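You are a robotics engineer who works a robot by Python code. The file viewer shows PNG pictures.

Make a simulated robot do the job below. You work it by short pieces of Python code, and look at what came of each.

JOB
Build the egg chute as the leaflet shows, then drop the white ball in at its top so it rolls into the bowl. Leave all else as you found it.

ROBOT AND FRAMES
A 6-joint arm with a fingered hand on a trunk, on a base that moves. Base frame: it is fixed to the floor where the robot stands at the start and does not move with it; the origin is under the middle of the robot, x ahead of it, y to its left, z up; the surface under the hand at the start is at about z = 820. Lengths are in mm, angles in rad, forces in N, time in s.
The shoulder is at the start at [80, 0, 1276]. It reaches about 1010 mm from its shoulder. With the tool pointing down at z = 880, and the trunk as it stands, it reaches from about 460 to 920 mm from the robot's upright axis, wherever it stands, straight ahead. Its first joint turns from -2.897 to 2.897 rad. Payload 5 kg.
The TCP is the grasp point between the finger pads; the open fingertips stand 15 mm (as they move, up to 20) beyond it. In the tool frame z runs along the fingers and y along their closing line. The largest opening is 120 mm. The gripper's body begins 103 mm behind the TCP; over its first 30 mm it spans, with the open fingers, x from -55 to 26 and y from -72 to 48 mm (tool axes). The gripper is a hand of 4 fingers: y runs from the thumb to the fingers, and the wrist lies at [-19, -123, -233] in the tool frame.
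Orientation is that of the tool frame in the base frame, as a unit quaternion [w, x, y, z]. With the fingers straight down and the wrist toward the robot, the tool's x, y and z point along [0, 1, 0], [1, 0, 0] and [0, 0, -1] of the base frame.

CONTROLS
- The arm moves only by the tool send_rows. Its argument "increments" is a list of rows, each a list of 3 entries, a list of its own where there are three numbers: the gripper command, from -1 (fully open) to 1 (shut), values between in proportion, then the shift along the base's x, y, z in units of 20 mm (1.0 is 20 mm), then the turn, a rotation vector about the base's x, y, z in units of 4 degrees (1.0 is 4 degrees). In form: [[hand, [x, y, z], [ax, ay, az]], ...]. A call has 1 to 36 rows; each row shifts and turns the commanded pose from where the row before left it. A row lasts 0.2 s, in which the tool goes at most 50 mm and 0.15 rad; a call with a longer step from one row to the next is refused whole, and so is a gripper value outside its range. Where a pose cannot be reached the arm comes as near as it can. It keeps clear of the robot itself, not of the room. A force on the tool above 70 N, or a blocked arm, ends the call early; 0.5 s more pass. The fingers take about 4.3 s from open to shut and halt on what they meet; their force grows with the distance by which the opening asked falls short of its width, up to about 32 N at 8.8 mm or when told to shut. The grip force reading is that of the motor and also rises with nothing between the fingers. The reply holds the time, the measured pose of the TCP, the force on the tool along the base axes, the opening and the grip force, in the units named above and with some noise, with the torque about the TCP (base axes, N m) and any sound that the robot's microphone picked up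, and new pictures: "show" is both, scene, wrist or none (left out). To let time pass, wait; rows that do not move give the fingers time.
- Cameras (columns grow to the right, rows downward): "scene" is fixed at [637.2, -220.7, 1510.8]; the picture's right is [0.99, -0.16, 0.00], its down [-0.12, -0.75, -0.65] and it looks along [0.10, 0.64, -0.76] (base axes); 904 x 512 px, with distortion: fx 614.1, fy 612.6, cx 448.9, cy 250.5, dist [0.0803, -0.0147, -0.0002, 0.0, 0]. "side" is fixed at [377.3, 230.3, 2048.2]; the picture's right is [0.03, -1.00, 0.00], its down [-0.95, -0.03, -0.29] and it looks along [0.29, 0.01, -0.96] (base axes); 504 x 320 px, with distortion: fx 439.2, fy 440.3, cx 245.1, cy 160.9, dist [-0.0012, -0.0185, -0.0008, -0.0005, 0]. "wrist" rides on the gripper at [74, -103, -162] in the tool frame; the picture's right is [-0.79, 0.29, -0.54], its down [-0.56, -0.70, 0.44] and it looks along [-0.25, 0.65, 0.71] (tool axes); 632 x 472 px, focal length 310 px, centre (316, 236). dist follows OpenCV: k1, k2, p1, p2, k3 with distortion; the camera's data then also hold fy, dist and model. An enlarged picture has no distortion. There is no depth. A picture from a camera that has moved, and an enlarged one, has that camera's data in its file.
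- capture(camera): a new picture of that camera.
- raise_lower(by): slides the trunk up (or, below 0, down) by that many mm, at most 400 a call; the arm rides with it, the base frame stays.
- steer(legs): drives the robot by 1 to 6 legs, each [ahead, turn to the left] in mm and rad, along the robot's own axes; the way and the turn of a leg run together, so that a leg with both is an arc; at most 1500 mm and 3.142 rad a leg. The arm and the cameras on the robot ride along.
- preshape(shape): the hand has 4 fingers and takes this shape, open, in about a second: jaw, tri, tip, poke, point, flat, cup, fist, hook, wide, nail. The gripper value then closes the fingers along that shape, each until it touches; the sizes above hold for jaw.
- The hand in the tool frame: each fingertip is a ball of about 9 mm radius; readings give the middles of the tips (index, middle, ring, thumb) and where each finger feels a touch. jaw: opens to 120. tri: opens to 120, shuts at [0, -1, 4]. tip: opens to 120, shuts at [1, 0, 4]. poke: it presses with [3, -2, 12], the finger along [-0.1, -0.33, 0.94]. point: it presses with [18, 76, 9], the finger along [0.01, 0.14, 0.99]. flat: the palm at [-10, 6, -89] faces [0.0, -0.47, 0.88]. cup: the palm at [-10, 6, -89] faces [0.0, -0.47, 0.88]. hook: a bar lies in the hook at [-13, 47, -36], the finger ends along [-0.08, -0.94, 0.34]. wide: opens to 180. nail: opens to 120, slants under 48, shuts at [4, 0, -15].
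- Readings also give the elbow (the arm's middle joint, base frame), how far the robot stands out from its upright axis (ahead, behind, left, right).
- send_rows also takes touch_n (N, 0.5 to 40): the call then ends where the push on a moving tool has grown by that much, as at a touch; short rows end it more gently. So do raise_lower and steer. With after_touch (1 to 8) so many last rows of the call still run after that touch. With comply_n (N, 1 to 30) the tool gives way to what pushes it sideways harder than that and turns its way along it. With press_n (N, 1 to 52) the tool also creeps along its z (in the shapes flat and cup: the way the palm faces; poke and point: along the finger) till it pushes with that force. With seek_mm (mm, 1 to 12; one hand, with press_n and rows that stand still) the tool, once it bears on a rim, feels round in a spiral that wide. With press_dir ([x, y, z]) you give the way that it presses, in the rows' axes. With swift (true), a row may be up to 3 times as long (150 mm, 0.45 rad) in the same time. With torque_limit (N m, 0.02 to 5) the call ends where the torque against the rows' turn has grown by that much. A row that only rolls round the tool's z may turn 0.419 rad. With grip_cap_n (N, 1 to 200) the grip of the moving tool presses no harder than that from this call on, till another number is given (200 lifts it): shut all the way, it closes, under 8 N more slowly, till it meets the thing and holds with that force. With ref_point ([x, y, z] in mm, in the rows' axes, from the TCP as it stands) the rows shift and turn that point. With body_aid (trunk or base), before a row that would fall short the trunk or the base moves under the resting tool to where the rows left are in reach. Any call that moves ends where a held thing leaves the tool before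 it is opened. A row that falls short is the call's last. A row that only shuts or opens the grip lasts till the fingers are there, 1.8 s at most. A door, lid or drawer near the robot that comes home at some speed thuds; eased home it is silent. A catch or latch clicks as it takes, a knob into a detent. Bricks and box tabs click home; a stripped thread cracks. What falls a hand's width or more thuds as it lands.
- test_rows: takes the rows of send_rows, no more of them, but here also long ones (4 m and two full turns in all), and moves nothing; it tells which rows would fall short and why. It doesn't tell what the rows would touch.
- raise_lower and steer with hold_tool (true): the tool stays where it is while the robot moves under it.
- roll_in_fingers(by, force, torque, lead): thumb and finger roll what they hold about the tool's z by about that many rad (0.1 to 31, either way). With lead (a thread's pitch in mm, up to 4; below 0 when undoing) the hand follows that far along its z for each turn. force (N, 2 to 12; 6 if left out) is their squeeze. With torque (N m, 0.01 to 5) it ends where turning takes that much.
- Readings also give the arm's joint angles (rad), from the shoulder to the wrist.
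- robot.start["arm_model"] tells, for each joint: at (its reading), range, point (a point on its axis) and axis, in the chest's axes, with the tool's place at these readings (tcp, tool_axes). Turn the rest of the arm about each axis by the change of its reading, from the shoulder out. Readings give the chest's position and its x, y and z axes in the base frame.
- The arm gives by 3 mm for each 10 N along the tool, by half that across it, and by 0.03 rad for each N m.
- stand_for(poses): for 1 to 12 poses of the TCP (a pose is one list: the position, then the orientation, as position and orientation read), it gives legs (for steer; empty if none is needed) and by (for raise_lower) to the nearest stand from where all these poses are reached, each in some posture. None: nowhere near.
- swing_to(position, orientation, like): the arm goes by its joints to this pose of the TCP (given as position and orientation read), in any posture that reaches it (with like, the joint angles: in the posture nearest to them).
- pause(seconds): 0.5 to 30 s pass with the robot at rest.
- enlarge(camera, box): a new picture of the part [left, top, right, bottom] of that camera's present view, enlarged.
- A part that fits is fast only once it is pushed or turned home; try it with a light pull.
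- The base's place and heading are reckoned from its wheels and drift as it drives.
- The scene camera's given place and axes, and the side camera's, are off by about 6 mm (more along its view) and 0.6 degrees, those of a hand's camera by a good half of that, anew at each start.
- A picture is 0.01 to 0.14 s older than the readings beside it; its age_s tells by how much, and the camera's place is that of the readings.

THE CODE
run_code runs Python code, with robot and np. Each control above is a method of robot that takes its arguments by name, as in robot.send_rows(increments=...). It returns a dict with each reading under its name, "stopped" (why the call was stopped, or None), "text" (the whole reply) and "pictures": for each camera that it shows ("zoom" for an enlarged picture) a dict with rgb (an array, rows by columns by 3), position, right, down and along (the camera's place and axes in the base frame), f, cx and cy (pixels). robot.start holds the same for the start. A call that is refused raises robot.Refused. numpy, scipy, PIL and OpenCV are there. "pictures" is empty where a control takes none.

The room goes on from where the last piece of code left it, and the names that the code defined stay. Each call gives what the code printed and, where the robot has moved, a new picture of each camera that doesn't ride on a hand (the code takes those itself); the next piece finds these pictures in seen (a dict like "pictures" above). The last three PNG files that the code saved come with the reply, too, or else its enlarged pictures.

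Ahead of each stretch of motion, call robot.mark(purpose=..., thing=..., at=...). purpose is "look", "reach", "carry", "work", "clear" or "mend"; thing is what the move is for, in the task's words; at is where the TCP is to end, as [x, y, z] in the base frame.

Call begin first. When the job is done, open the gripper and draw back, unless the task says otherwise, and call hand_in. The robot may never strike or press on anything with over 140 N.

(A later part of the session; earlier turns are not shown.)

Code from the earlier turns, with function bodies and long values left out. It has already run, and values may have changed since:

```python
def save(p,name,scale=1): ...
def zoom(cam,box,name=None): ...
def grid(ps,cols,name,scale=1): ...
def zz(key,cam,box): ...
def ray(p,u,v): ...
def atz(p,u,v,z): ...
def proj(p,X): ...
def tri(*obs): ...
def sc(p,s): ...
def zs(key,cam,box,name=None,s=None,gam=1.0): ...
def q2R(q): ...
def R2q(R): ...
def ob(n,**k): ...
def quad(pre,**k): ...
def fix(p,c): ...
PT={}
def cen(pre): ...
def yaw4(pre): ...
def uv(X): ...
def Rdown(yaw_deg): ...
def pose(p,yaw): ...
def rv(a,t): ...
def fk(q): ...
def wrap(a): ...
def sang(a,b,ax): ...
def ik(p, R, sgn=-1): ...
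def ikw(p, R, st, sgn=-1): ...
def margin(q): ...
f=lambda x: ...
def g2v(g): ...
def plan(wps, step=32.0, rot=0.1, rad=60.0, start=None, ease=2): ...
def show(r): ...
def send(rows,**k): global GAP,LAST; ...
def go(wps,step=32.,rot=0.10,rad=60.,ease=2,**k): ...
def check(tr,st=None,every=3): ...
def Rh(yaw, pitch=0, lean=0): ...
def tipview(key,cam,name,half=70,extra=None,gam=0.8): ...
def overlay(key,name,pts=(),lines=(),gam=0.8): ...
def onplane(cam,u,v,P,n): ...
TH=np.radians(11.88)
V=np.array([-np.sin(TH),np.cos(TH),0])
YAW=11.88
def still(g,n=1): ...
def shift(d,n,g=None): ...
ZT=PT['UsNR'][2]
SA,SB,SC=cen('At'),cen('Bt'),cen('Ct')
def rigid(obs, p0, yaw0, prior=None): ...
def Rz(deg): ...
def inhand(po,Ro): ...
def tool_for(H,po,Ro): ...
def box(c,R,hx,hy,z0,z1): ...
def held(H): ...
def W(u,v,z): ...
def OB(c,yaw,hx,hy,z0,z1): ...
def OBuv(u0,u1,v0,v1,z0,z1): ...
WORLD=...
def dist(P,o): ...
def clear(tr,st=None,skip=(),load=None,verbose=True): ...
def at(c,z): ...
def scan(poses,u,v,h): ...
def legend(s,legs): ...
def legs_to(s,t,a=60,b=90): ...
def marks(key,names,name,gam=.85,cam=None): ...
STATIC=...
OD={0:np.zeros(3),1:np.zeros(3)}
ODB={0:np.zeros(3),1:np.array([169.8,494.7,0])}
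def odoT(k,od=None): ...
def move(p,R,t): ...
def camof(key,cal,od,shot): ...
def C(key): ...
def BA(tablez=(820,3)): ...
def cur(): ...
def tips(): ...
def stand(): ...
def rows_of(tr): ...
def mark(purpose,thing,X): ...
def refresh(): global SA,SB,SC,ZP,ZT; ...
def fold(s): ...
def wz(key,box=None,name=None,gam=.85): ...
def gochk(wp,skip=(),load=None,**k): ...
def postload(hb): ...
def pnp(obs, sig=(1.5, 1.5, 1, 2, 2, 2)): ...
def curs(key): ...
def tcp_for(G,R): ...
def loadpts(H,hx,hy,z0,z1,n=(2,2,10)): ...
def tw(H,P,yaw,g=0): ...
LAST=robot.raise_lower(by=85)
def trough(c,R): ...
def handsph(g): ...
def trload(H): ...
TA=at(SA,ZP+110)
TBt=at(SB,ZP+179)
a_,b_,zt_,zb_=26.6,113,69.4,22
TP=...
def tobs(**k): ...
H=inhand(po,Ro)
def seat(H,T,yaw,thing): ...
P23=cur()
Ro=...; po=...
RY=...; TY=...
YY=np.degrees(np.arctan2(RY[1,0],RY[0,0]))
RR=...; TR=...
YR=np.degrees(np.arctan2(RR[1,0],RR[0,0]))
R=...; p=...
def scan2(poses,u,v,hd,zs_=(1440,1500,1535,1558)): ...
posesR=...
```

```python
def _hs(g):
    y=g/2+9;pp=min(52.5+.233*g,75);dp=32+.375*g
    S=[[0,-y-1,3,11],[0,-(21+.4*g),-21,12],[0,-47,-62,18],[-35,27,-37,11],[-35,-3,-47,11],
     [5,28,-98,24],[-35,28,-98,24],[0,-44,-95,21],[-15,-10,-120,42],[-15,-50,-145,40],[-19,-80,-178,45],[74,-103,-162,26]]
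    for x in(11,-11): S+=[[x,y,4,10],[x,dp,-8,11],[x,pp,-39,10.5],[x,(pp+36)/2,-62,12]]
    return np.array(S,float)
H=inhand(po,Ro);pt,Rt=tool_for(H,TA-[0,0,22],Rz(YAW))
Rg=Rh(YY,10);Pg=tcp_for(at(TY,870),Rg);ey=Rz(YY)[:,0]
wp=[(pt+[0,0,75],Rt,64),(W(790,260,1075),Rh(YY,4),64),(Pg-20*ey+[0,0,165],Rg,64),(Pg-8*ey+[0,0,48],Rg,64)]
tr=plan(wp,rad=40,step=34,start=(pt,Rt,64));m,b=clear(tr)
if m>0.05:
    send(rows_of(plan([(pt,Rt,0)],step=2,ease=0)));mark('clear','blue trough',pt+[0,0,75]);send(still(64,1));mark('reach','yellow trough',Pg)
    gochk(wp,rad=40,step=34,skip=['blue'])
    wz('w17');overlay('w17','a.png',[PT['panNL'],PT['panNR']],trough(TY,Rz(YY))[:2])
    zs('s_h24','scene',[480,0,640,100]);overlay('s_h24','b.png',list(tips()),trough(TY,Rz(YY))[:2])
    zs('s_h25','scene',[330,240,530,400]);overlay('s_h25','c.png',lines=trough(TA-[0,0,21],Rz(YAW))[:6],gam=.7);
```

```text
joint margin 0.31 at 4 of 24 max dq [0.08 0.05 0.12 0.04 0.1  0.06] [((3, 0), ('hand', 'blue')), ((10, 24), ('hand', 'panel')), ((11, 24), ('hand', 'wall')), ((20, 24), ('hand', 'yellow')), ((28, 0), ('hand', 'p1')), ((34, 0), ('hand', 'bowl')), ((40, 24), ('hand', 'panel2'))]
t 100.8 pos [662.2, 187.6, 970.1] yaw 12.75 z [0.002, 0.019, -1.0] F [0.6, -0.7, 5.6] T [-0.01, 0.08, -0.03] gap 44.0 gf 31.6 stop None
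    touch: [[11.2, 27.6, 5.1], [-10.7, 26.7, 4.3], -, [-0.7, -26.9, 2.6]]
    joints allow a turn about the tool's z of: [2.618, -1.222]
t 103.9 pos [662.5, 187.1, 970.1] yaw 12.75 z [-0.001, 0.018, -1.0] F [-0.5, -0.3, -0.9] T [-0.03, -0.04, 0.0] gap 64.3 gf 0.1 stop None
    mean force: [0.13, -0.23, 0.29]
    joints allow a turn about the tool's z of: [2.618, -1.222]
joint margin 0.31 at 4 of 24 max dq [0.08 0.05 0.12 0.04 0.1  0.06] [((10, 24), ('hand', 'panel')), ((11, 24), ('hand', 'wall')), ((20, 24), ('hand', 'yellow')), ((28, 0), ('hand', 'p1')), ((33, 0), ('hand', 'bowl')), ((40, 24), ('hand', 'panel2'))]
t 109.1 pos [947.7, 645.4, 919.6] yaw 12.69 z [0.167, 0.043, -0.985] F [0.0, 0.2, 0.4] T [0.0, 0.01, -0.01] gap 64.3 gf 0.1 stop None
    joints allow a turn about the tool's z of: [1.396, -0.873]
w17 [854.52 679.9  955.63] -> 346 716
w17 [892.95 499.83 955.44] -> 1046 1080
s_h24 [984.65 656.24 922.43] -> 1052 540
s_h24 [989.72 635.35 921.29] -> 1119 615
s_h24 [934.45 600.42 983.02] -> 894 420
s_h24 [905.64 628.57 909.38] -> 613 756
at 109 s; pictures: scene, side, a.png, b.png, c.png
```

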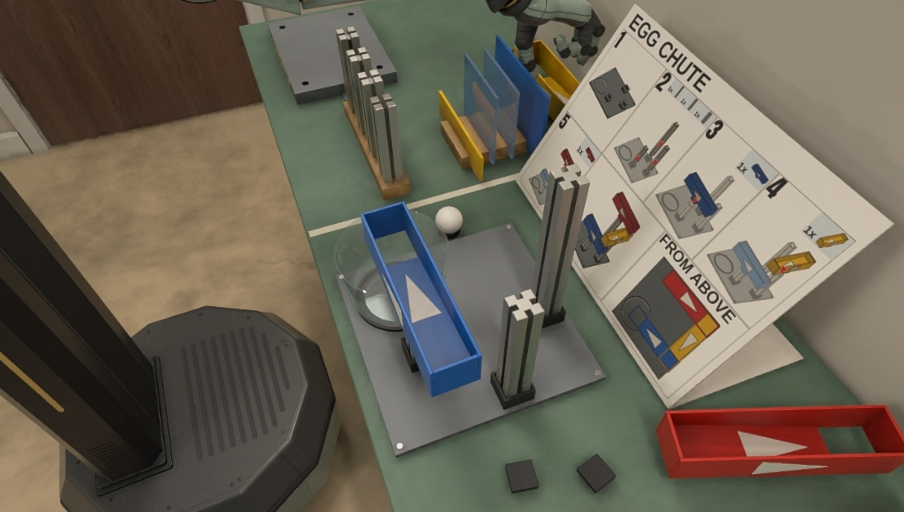

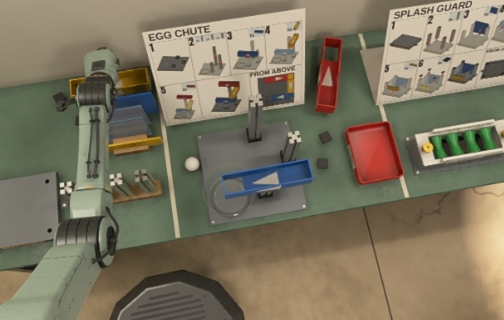

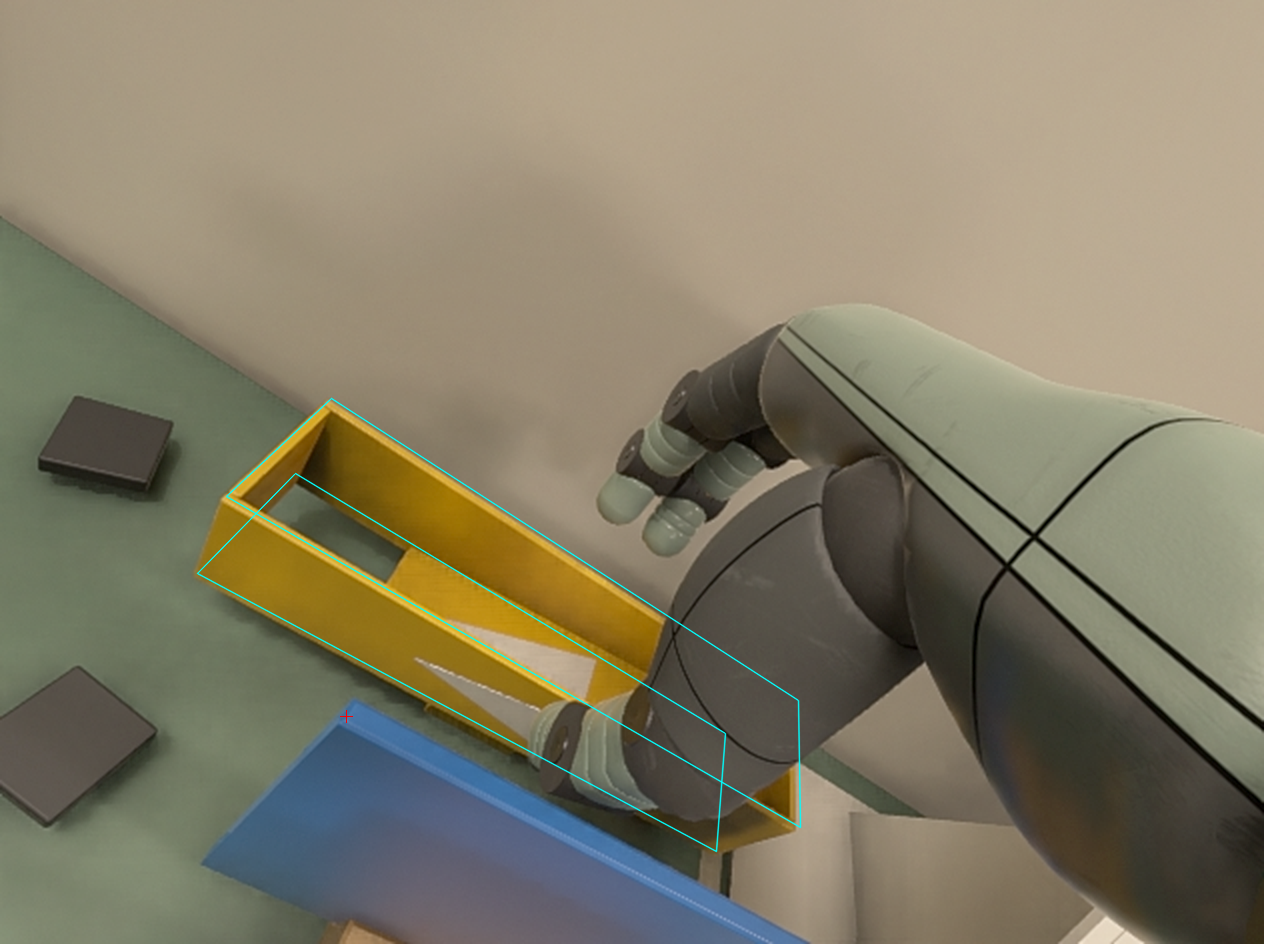

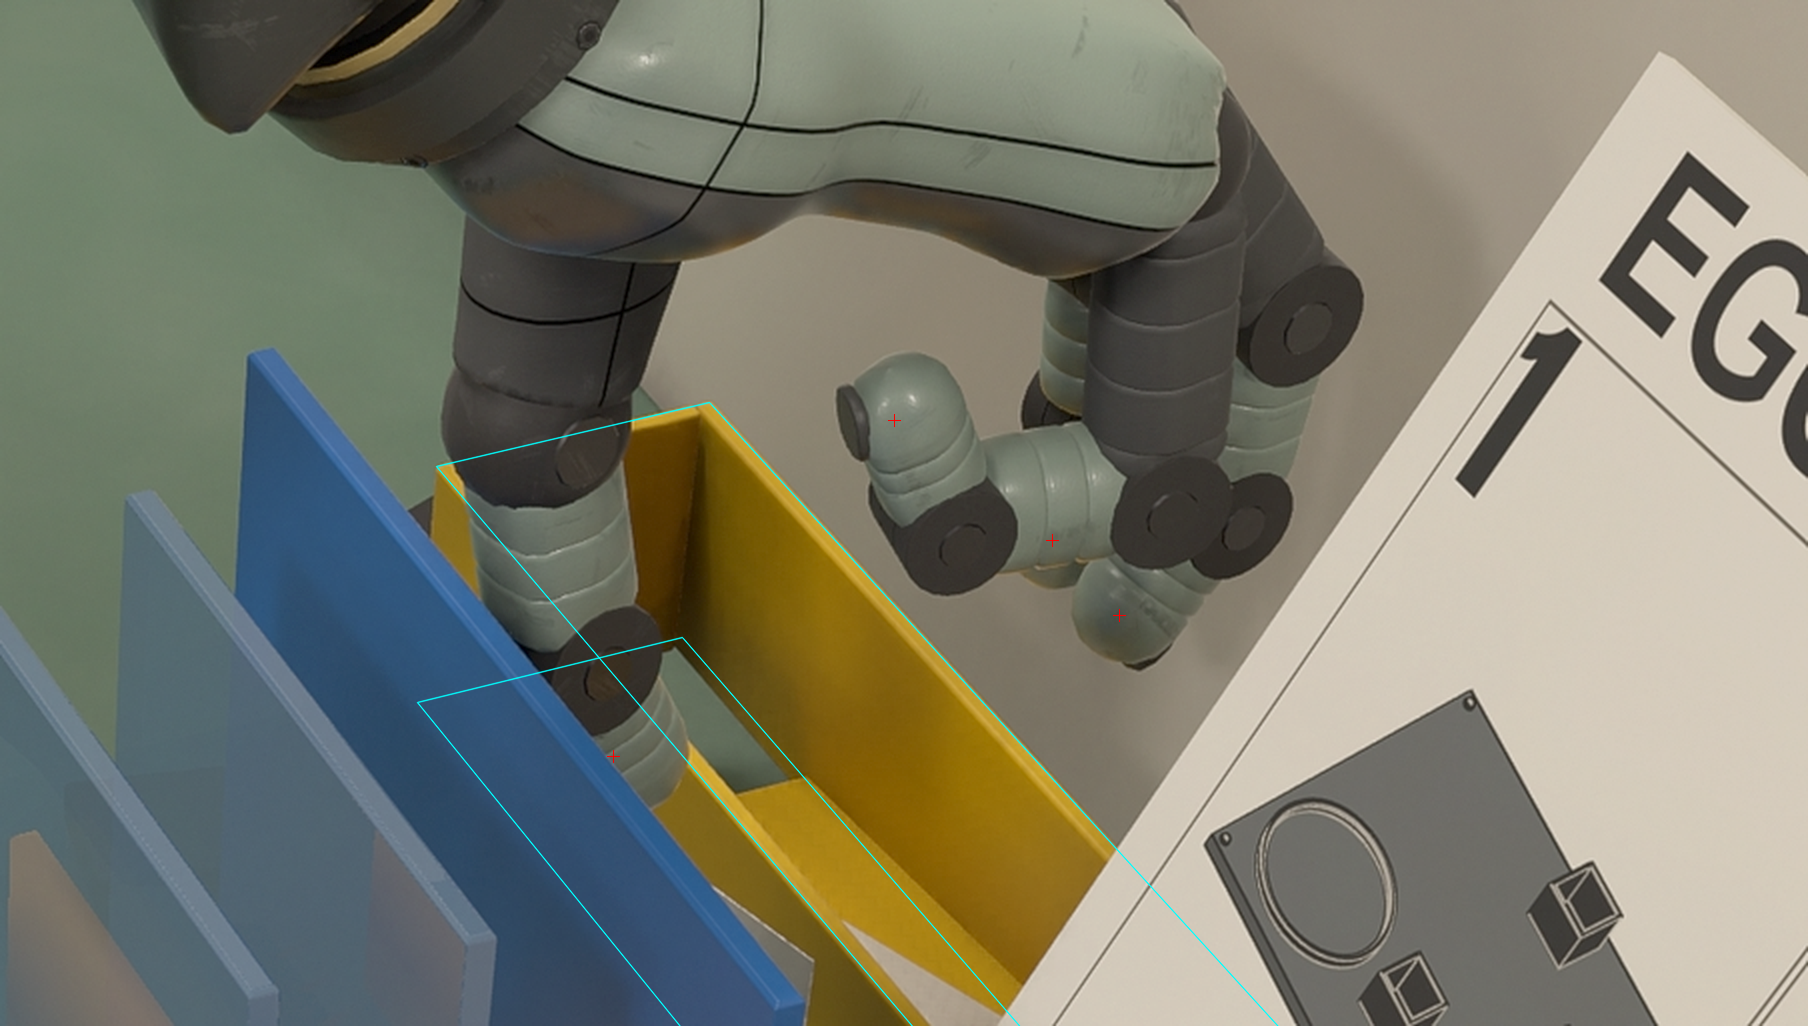

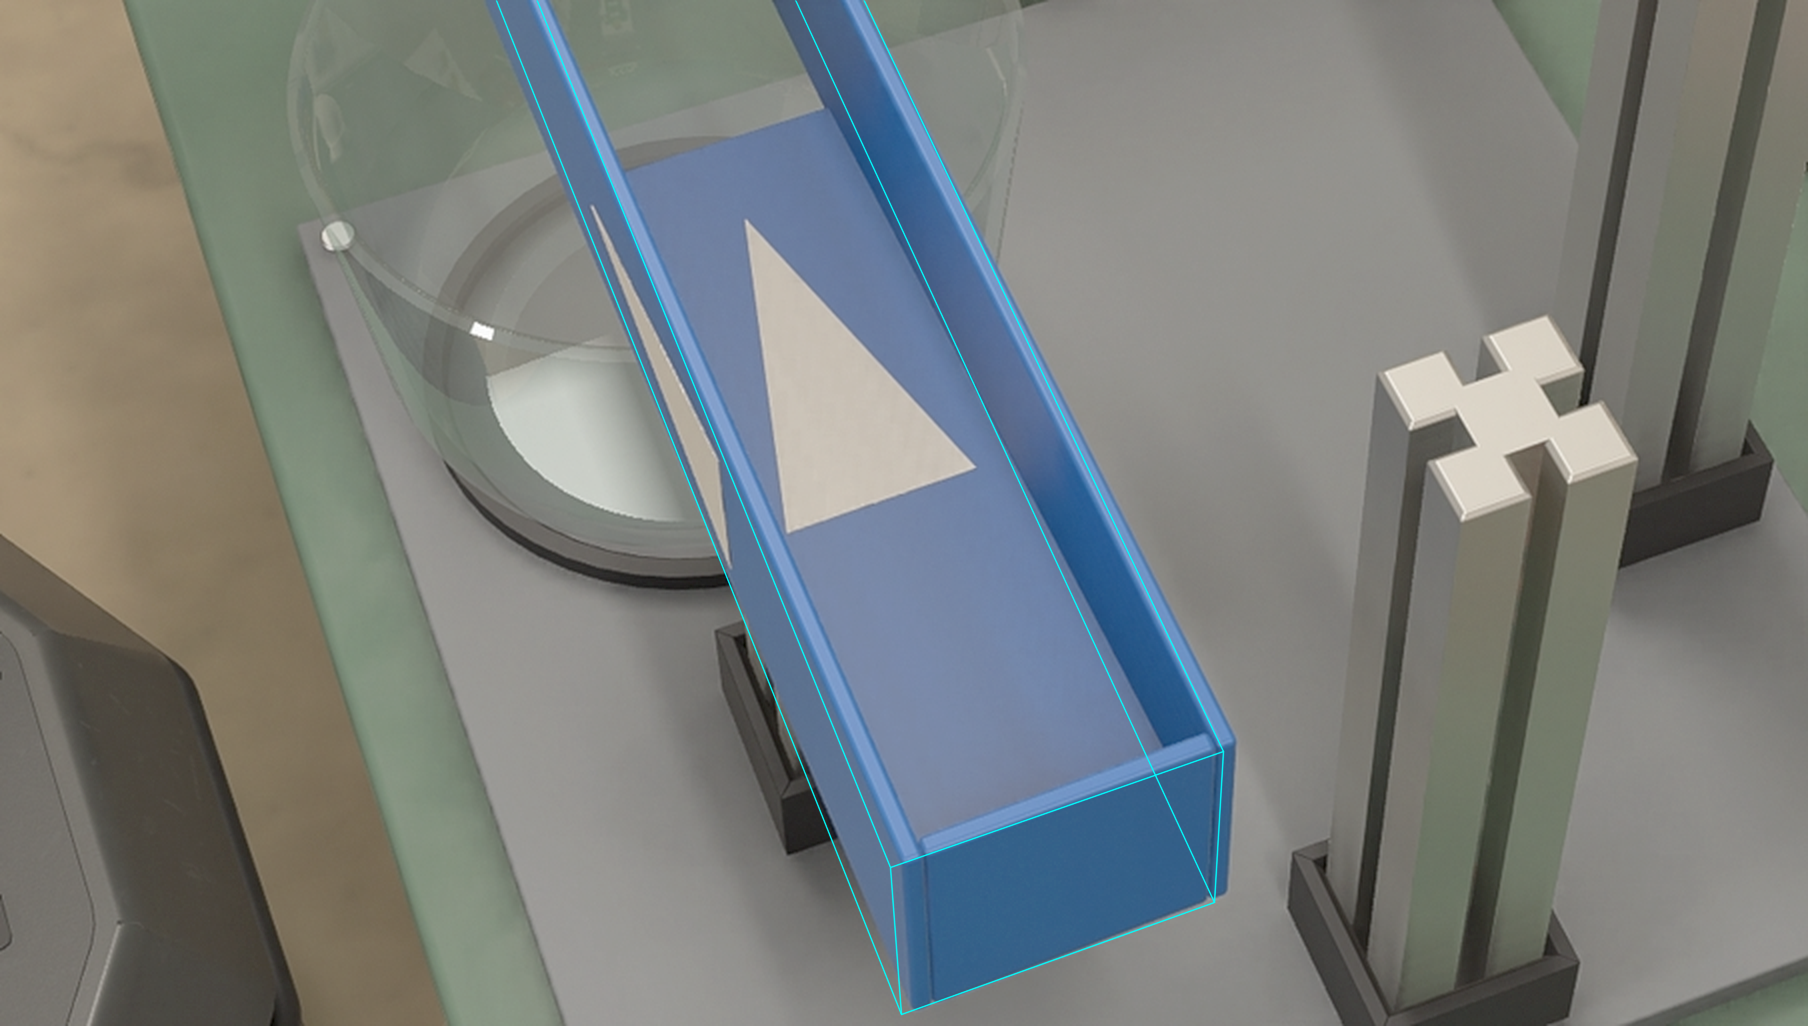

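```python
RYm=Rz(YY)
pnp([('w17',TY+RYm@TP['tFL'],(330,401)),('w17',TY+RYm@TP['tNL'],(223,498)),('w17',TY+RYm@TP['bNL'],(195,576)),('w17',TY+RYm@TP['tNR'],(798,831)),('w17','panNL',(338,720))])
e=curs('w17')[0]-cur()[0];print('reading error',e)
off=0.7*e
gochk([(Pg-1*ey+[0,0,32]-off,Rg,64),(Pg-1*ey-off,Rg,64)],step=5,rad=4,ease=0,skip=['yellow'],touch_n=3)
wz('w18');overlay('w18','a.png',[PT['panNL']],trough(TY,Rz(YY))[:2])
zs('s_h26','scene',[480,10,640,110]);overlay('s_h26','b.png',list(tips())+[PT['panNL'],PT['panNR']],trough(TY,Rz(YY))[:2])
print(RYm.T@(cur()[0]-Pg))
```

```text
shot w17 [ 0.87 -0.53  0.79  0.99  0.02  2.14] res [-1.1 -1.  -0.6  0.8 -0.5 -0.8 -0.  -0.5  1.5  0.4]
reading error [ 0.96 -0.09  0.74]
joint margin 0.55 at 10 of 10 max dq [0.   0.01 0.03 0.   0.02 0.  ] [((3, 10), ('hand', 'panel')), ((5, 10), ('hand', 'wall')), ((28, 10), ('hand', 'panel2')), ((31, 10), ('hand', 'table'))]
t 111.5 pos [957.6, 652.1, 871.2] yaw 12.89 z [0.173, 0.038, -0.984] F [0.4, 0.1, 0.3] T [-0.03, 0.01, 0.02] gap 64.3 gf 0.1 stop None
    joints allow a turn about the tool's z of: [0.0, 0.0]
w18 [854.52 679.9  955.63] -> 472 682
s_h26 [994.54 662.97 874.16] -> 1054 664
s_h26 [999.66 642.08 873.17] -> 1119 737
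s_h26 [944.08 607.35 934.74] -> 902 568
s_h26 [915.67 635.06 860.77] -> 635 876
s_h26 [854.52 679.9  955.63] -> 249 253
s_h26 [892.95 499.83 955.44] -> 779 905
[ 1.    2.53 -2.43]
at 111 s; pictures: scene, side, a.png, b.png
```

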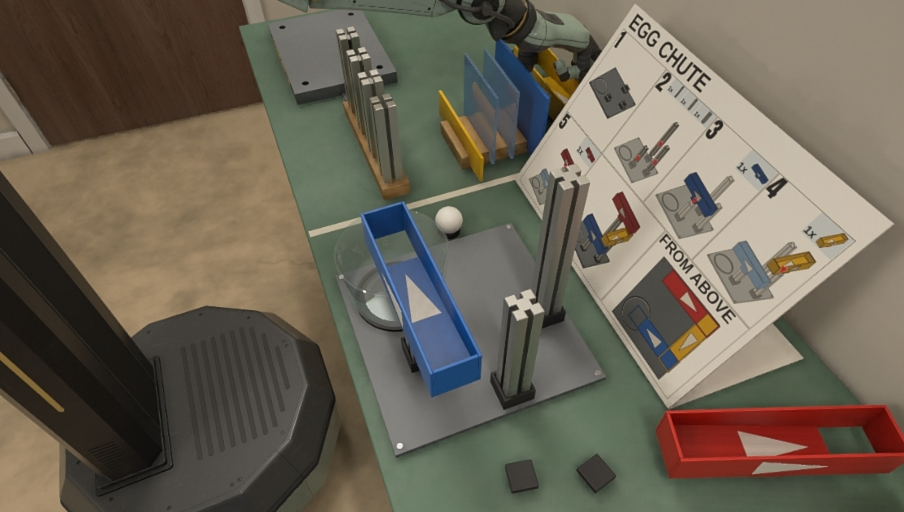

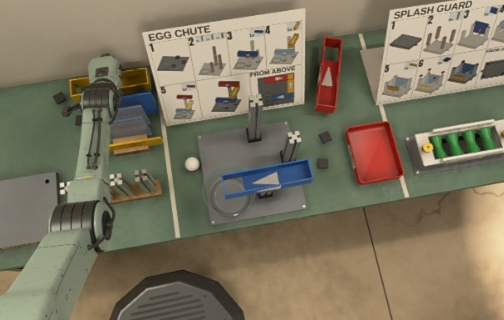

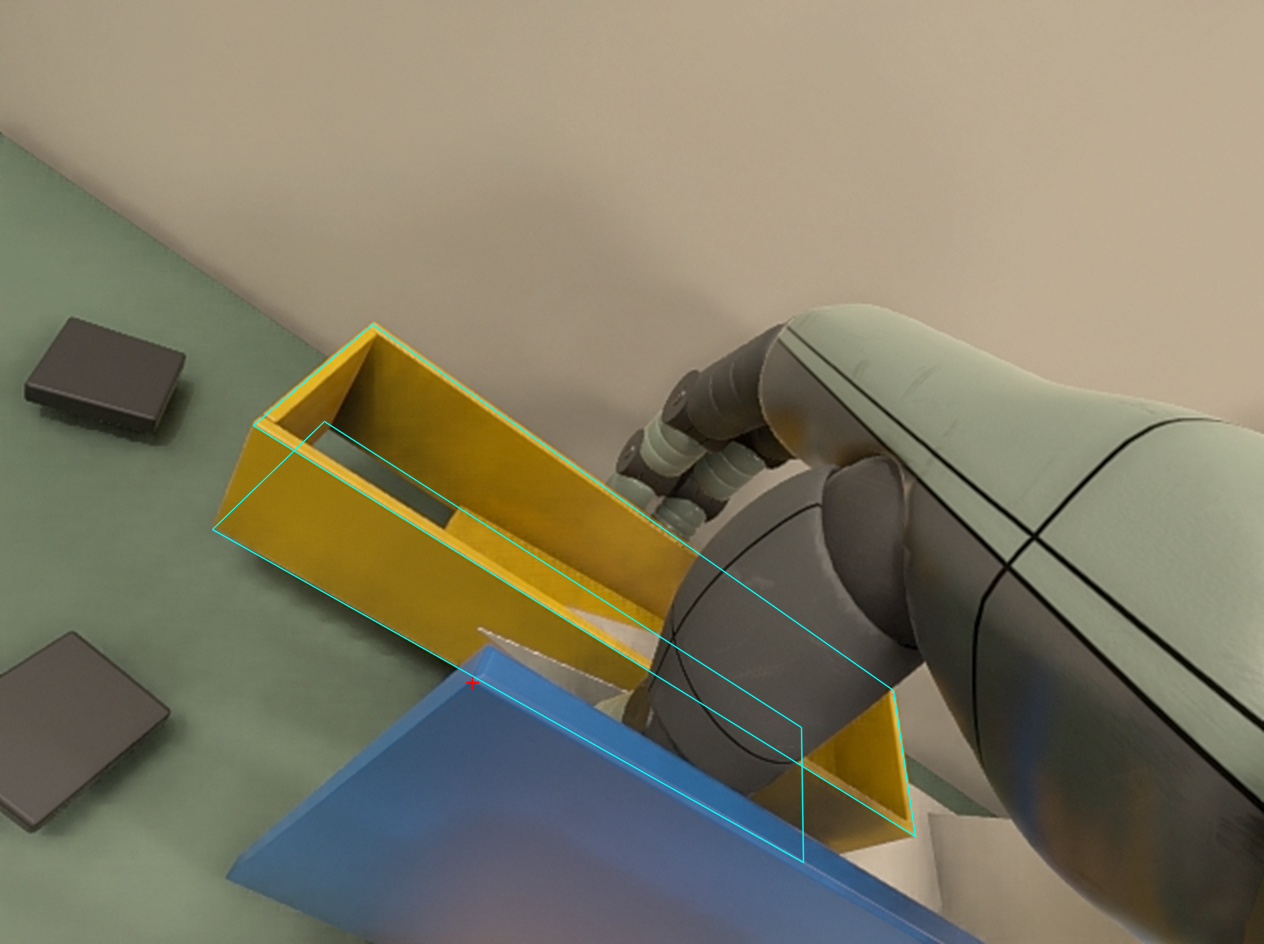

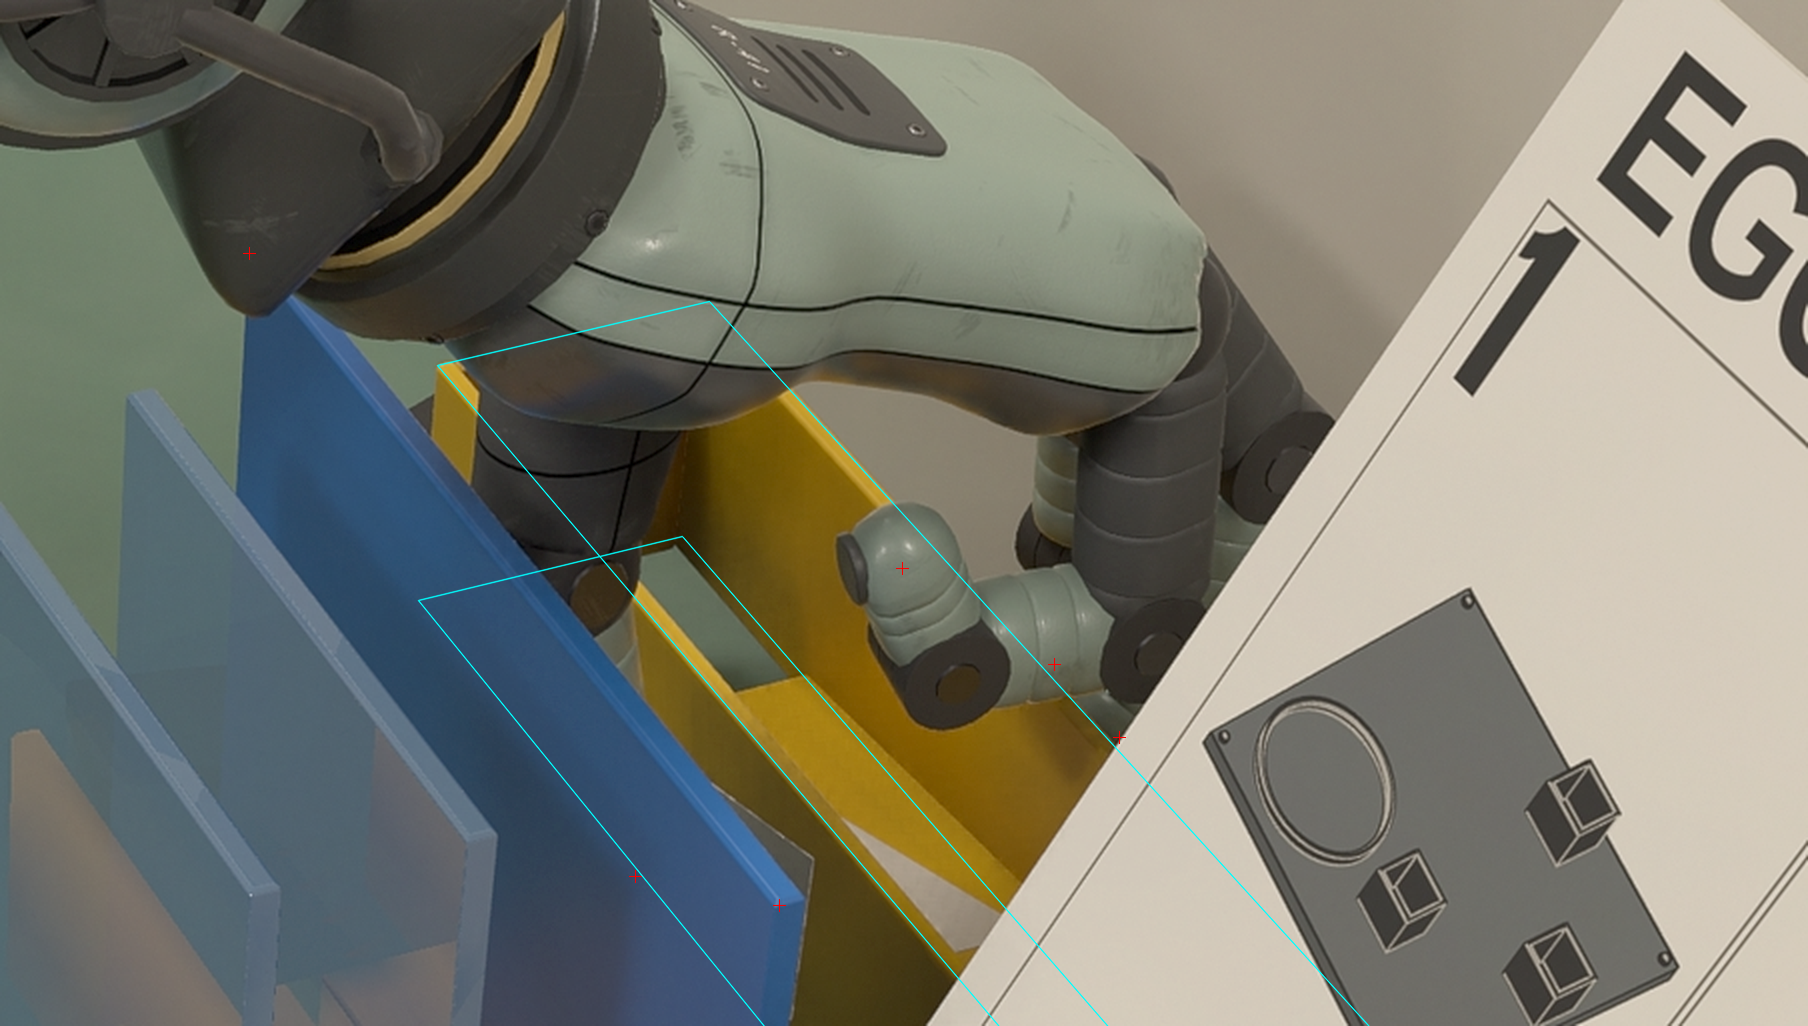

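```python
send(shift(RYm@[-0.5,-2,1.5],1,60)+still(0,2))
H=inhand(TY,RYm);print(H)
wz('w19');overlay('w19','a.png',[],trough(TY,Rz(YY))[:2])
if 40<LAST['finger_gap']<52:
    mark('carry','yellow trough',tool_for(H,TBt-[0,0,20],Rz(YAW+90))[0])
    gochk([tw(H,TY+[0,0,60]-3*ey,YY),tw(H,TY+[0,0,200]-14*ey,YY),tw(H,W(960,445,1085),YY+12),tw(H,W(865,475,1100),YAW+50)],skip=['yellow','table'],load=trload(H),rad=45,step=28,ease=3)
    wz('w20');overlay('w20','b.png',[],trough(*held(H))[:2])
```

```text
t 113.1 pos [957.8, 650.4, 873.9] yaw 12.97 z [0.17, 0.038, -0.985] F [-1.1, 0.1, 0.0] T [0.04, 0.05, 0.0] gap 45.4 gf 31.7 stop None
    mean force: [-0.45, 0.12, 0.64]
    touch: [[11.2, 28.0, 4.3], [-10.9, 27.8, 2.6], -, [0.3, -26.9, 3.0]]
    joints allow a turn about the tool's z of: [0.0, -0.524]
(array([ -0.16, -10.  ,  52.54]), array([[-0.  ,  1.  , -0.  ],
       [ 0.98,  0.  ,  0.17],
       [ 0.17, -0.  , -0.98]]))
joint margin 0.21 at 21 of 21 max dq [0.03 0.03 0.11 0.08 0.09 0.09] [((6, 0), ('hand', 'panel')), ((7, 0), ('hand', 'wall')), ((24, 8), ('load', 'leaf')), ((30, 0), ('hand', 'panel2'))]
t 117.8 pos [749.9, 650.3, 1155.0] yaw 62.63 z [0.087, 0.153, -0.984] F [-0.3, -0.6, -0.7] T [0.01, 0.01, 0.02] gap 44.8 gf 31.6 stop None
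    touch: [[11.0, 28.5, 4.1], [-11.8, 27.9, 4.1], -, [-0.4, -26.6, 4.3]]
    joints allow a turn about the tool's z of: [1.92, -0.524]
at 118 s; pictures: scene, side, a.png, b.png
```

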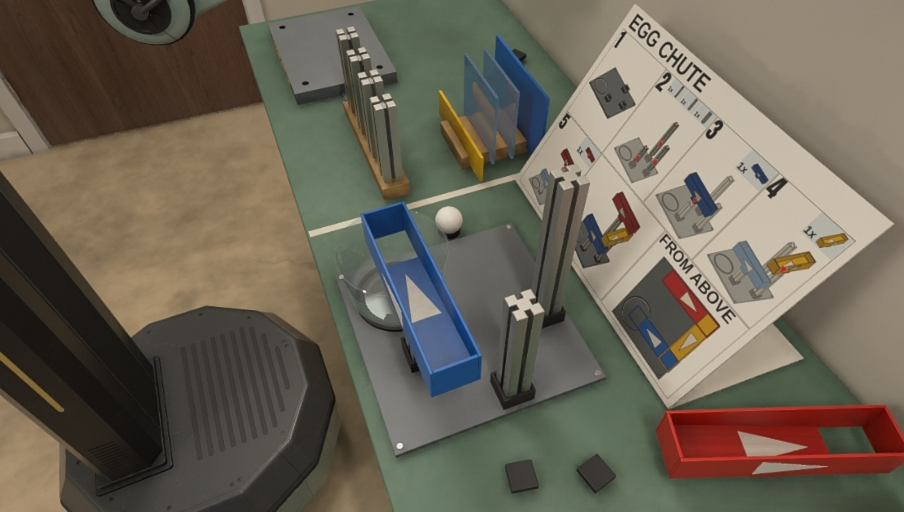

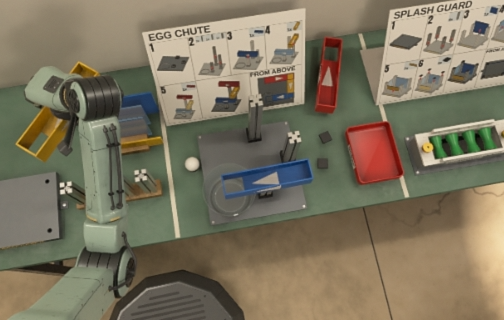

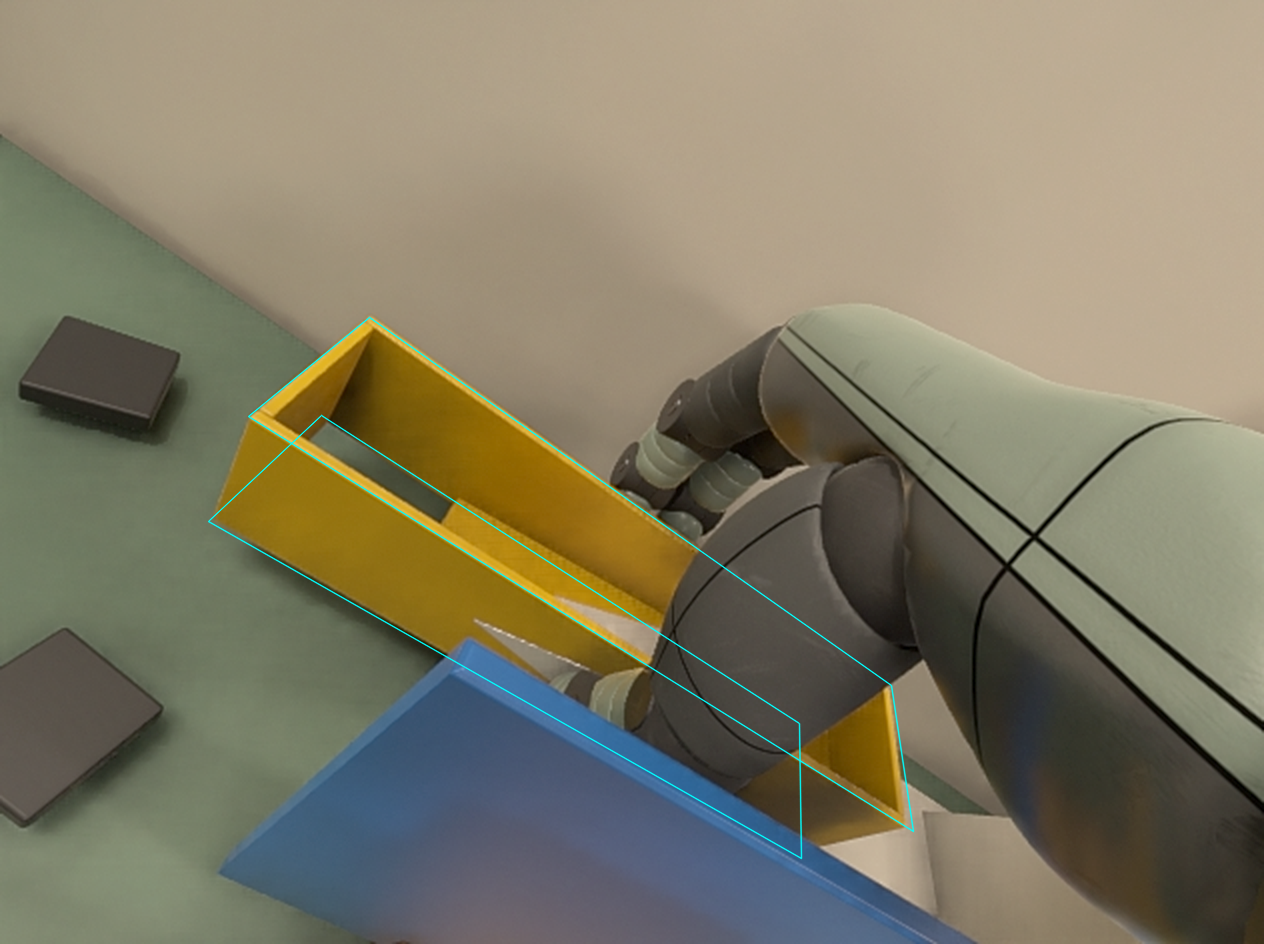

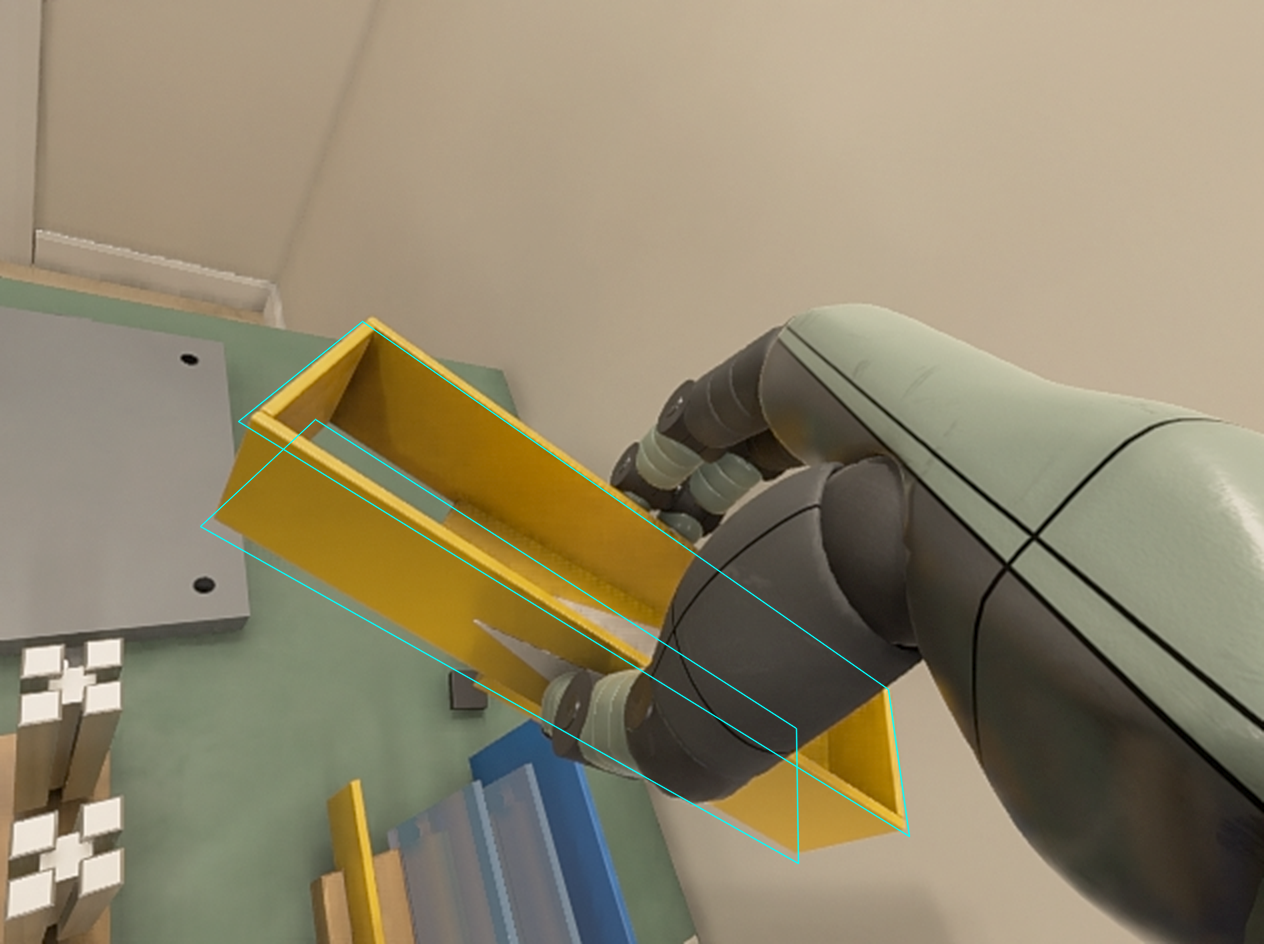

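```python
WORLD.pop('yellow')
posesR={'B':(at(SB,1040),Rh(YAW+90,10)),'B_up':(at(SB,1095),Rh(YAW+90,10)),'R':(at(TR,874),Rh(YR,10)),'R_up':(at(TR,1000),Rh(YR,10)),'C':(at(SC,1108),Rh(YAW,10)),'C_up':(at(SC,1165),Rh(YAW,10)),'ball':(at(PT['ball'],848),Rh(YAW)),'drop':(at(SC+85*V,1140),Rh(YAW))}
for c in((310,-220,-15),(325,-230,-15),(340,-220,-25)): scan2(posesR,*c,zs_=(1480,1510,1535))
st=stand();b=W(325,-225,0);legs=legs_to(st[:3],np.array([b[0],b[1],TH-np.radians(15)]),a=50,b=90);print(legs)
def drivecheck(legs,load=None):
    st=stand();p,R=cur();Rb=rv(np.array([0,0,1.]),st[2]);pl=Rb.T@(p-[st[0],st[1],0]);Rl=Rb.T@R;s=st[:3];worst={}
    for d,a in legs:
        for i in range(12):
            s=legend(s,[[d/12,a/12]]);Rb=rv(np.array([0,0,1.]),s[2])
            m,b=clear([(Rb@pl+[s[0],s[1],0],Rb@Rl,45)],list(s)+[st[3]],load=load,verbose=False)
            for k,v in b.items(): worst[k]=min(worst.get(k,1e9),v[0])
        print(uv(np.array([s[0],s[1],0])),np.degrees(s[2])-YAW)
    print(sorted([(v,k) for k,v in worst.items()])[:5])
WORLD['cam']=OB([637,-221],0,30,30,1480,1560)
drivecheck(legs,trload(H))
```

```text
stand 310 -220 -15
  B       0.09/ 150  0.14/ 166  0.19/ 179
  B_up   -0.01/ 150  0.04/ 171  0.09/ 187
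  R       0.58/ 122  0.51/ 122  0.32/ 122
  R_up    0.32/ 122  0.38/ 122  0.42/ 122
  C       0.32/ 124  0.40/ 148  0.46/ 167
  C_up    0.18/ 109  0.25/ 138  0.32/ 162
  ball    0.76/  38  0.83/  41  0.72/  44
  drop    0.11/ 108  0.18/ 131  0.23/ 151
stand 325 -230 -15
  B       0.10/ 152  0.16/ 168  0.21/ 181
  B_up   -0.00/ 151  0.05/ 172  0.10/ 189
  R       0.56/ 122  0.63/ 122  0.49/ 122
  R_up    0.31/ 122  0.36/ 122  0.41/ 122
  C       0.30/ 120  0.38/ 145  0.44/ 164
  C_up    0.16/ 105  0.23/ 134  0.30/ 158
  ball    0.74/  37  0.82/  41  0.71/  44
  drop    0.10/ 103  0.16/ 126  0.22/ 147
stand 340 -220 -25
  B       0.10/ 153  0.16/ 168  0.21/ 182
  B_up   -0.00/ 151  0.05/ 172  0.10/ 189
  R       0.54/ 122  0.61/ 122  0.57/ 122
  R_up    0.29/ 122  0.35/ 122  0.40/ 122
  C       0.29/ 117  0.37/ 142  0.43/ 162
  C_up    0.15/ 101  0.22/ 131  0.28/ 156
  ball    0.73/  37  0.81/  41  0.73/  44
  drop    0.08/  99  0.15/ 122  0.21/ 143
[[50, -1.6364296176417237], [572.1503918540201, 0.0], [90, 1.3469206226074109]]
[297.22 413.81   0.  ] -92.1728670145378
[ 275.52 -157.92    0.  ] -92.1728670145378
[ 325. -225.    0.] -15.000000000000028
[(47, ('load', 'p3')), (52, ('arm', 'cam')), (80, ('hand', 'p3')), (100, ('load', 'p2')), (110, ('load', 'leaf'))]
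at 118 s; pictures: none, as the robot has not moved
```

```python
b=W(318,-222,0);legs=legs_to(st[:3],np.array([b[0],b[1],TH-np.radians(15)]),a=50,b=90);print(legs)
LAST=robot.steer(legs=legs);print(LAST['text'])
o=np.array(LAST['robot x, y, heading'][:2]+[0.]);R1,t1=odoT(1);ODB[2]=o;OD[2]=np.array([*((R1@o+t1)-o)[:2],OD[1][2]]);NS=2
def zbox(cam,X,half):
    c=proj(C('s0' if cam=='scene' else 'd0'),X)[0];Wd,Ht=(904,512) if cam=='scene' else (504,320);hy=half*Ht/Wd
    cx=float(np.clip(c[0],half,Wd-half));cy=float(np.clip(c[1],hy,Ht-hy));return [cx-half,cy-hy,cx+half,cy+hy]
wz('w21');marks('w21',STATIC+['RtNL','RtNR','RtFL'],'a.png')
zs('d_h27','side',zbox('side',cur()[0],80));overlay('d_h27','b.png',[],trough(*held(H))[:2]);
```

```text
[[50, -1.647754982081213], [569.1131741379372, 0.0], [90, 1.3582459870469001]]
clock: 130.2
position: [959.3, -168.5, 1153.3]
orientation: [0.035, 0.369, 0.925, 0.081]
force: [0.4, -0.3, -1.7]
wrist_torque: [0.02, -0.01, 0.02]
finger_gap: 44.1
gripper_force: 31.7
shape: tri
fingertips: [[11.1, 33.5, 4.6], [-11.3, 33.8, 5.2], [-32.8, -4.1, -78.2], [0.0, -33.1, 3.0]]
touch: [[11.8, 28.4, 3.6], [-12.2, 27.9, 3.4], -, [0.5, -27.1, 4.7]]
joint angles: [0.276, 0.325, 0.0, 1.99, 0.745, -1.796, -0.754]
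elbow: [599.0, -212.2, 1158.3]
trunk travel left (down, up): [-813.0, 27.0]
robot x, y, heading: [364.4, -158.8, -0.037]
stands out: [663.0, 296.0, 338.0, 338.0]
chest position: [360.6, -159.1, 1534.5]
chest axes: [[0.9993, -0.0371, 0.0], [0.0371, 0.9993, 0.0002], [0.0, -0.0002, 1.0]]
w21 CtFL 40 293; w21 CtFR 59 334; w21 scFR 101 442; w21 cap2 27 599; w21 leafNR 222 507; w21 RtNL 193 496; w21 RtNR 193 571; w21 RtFL 502 510;
at 130 s; pictures: scene, side, a.png, b.png
```

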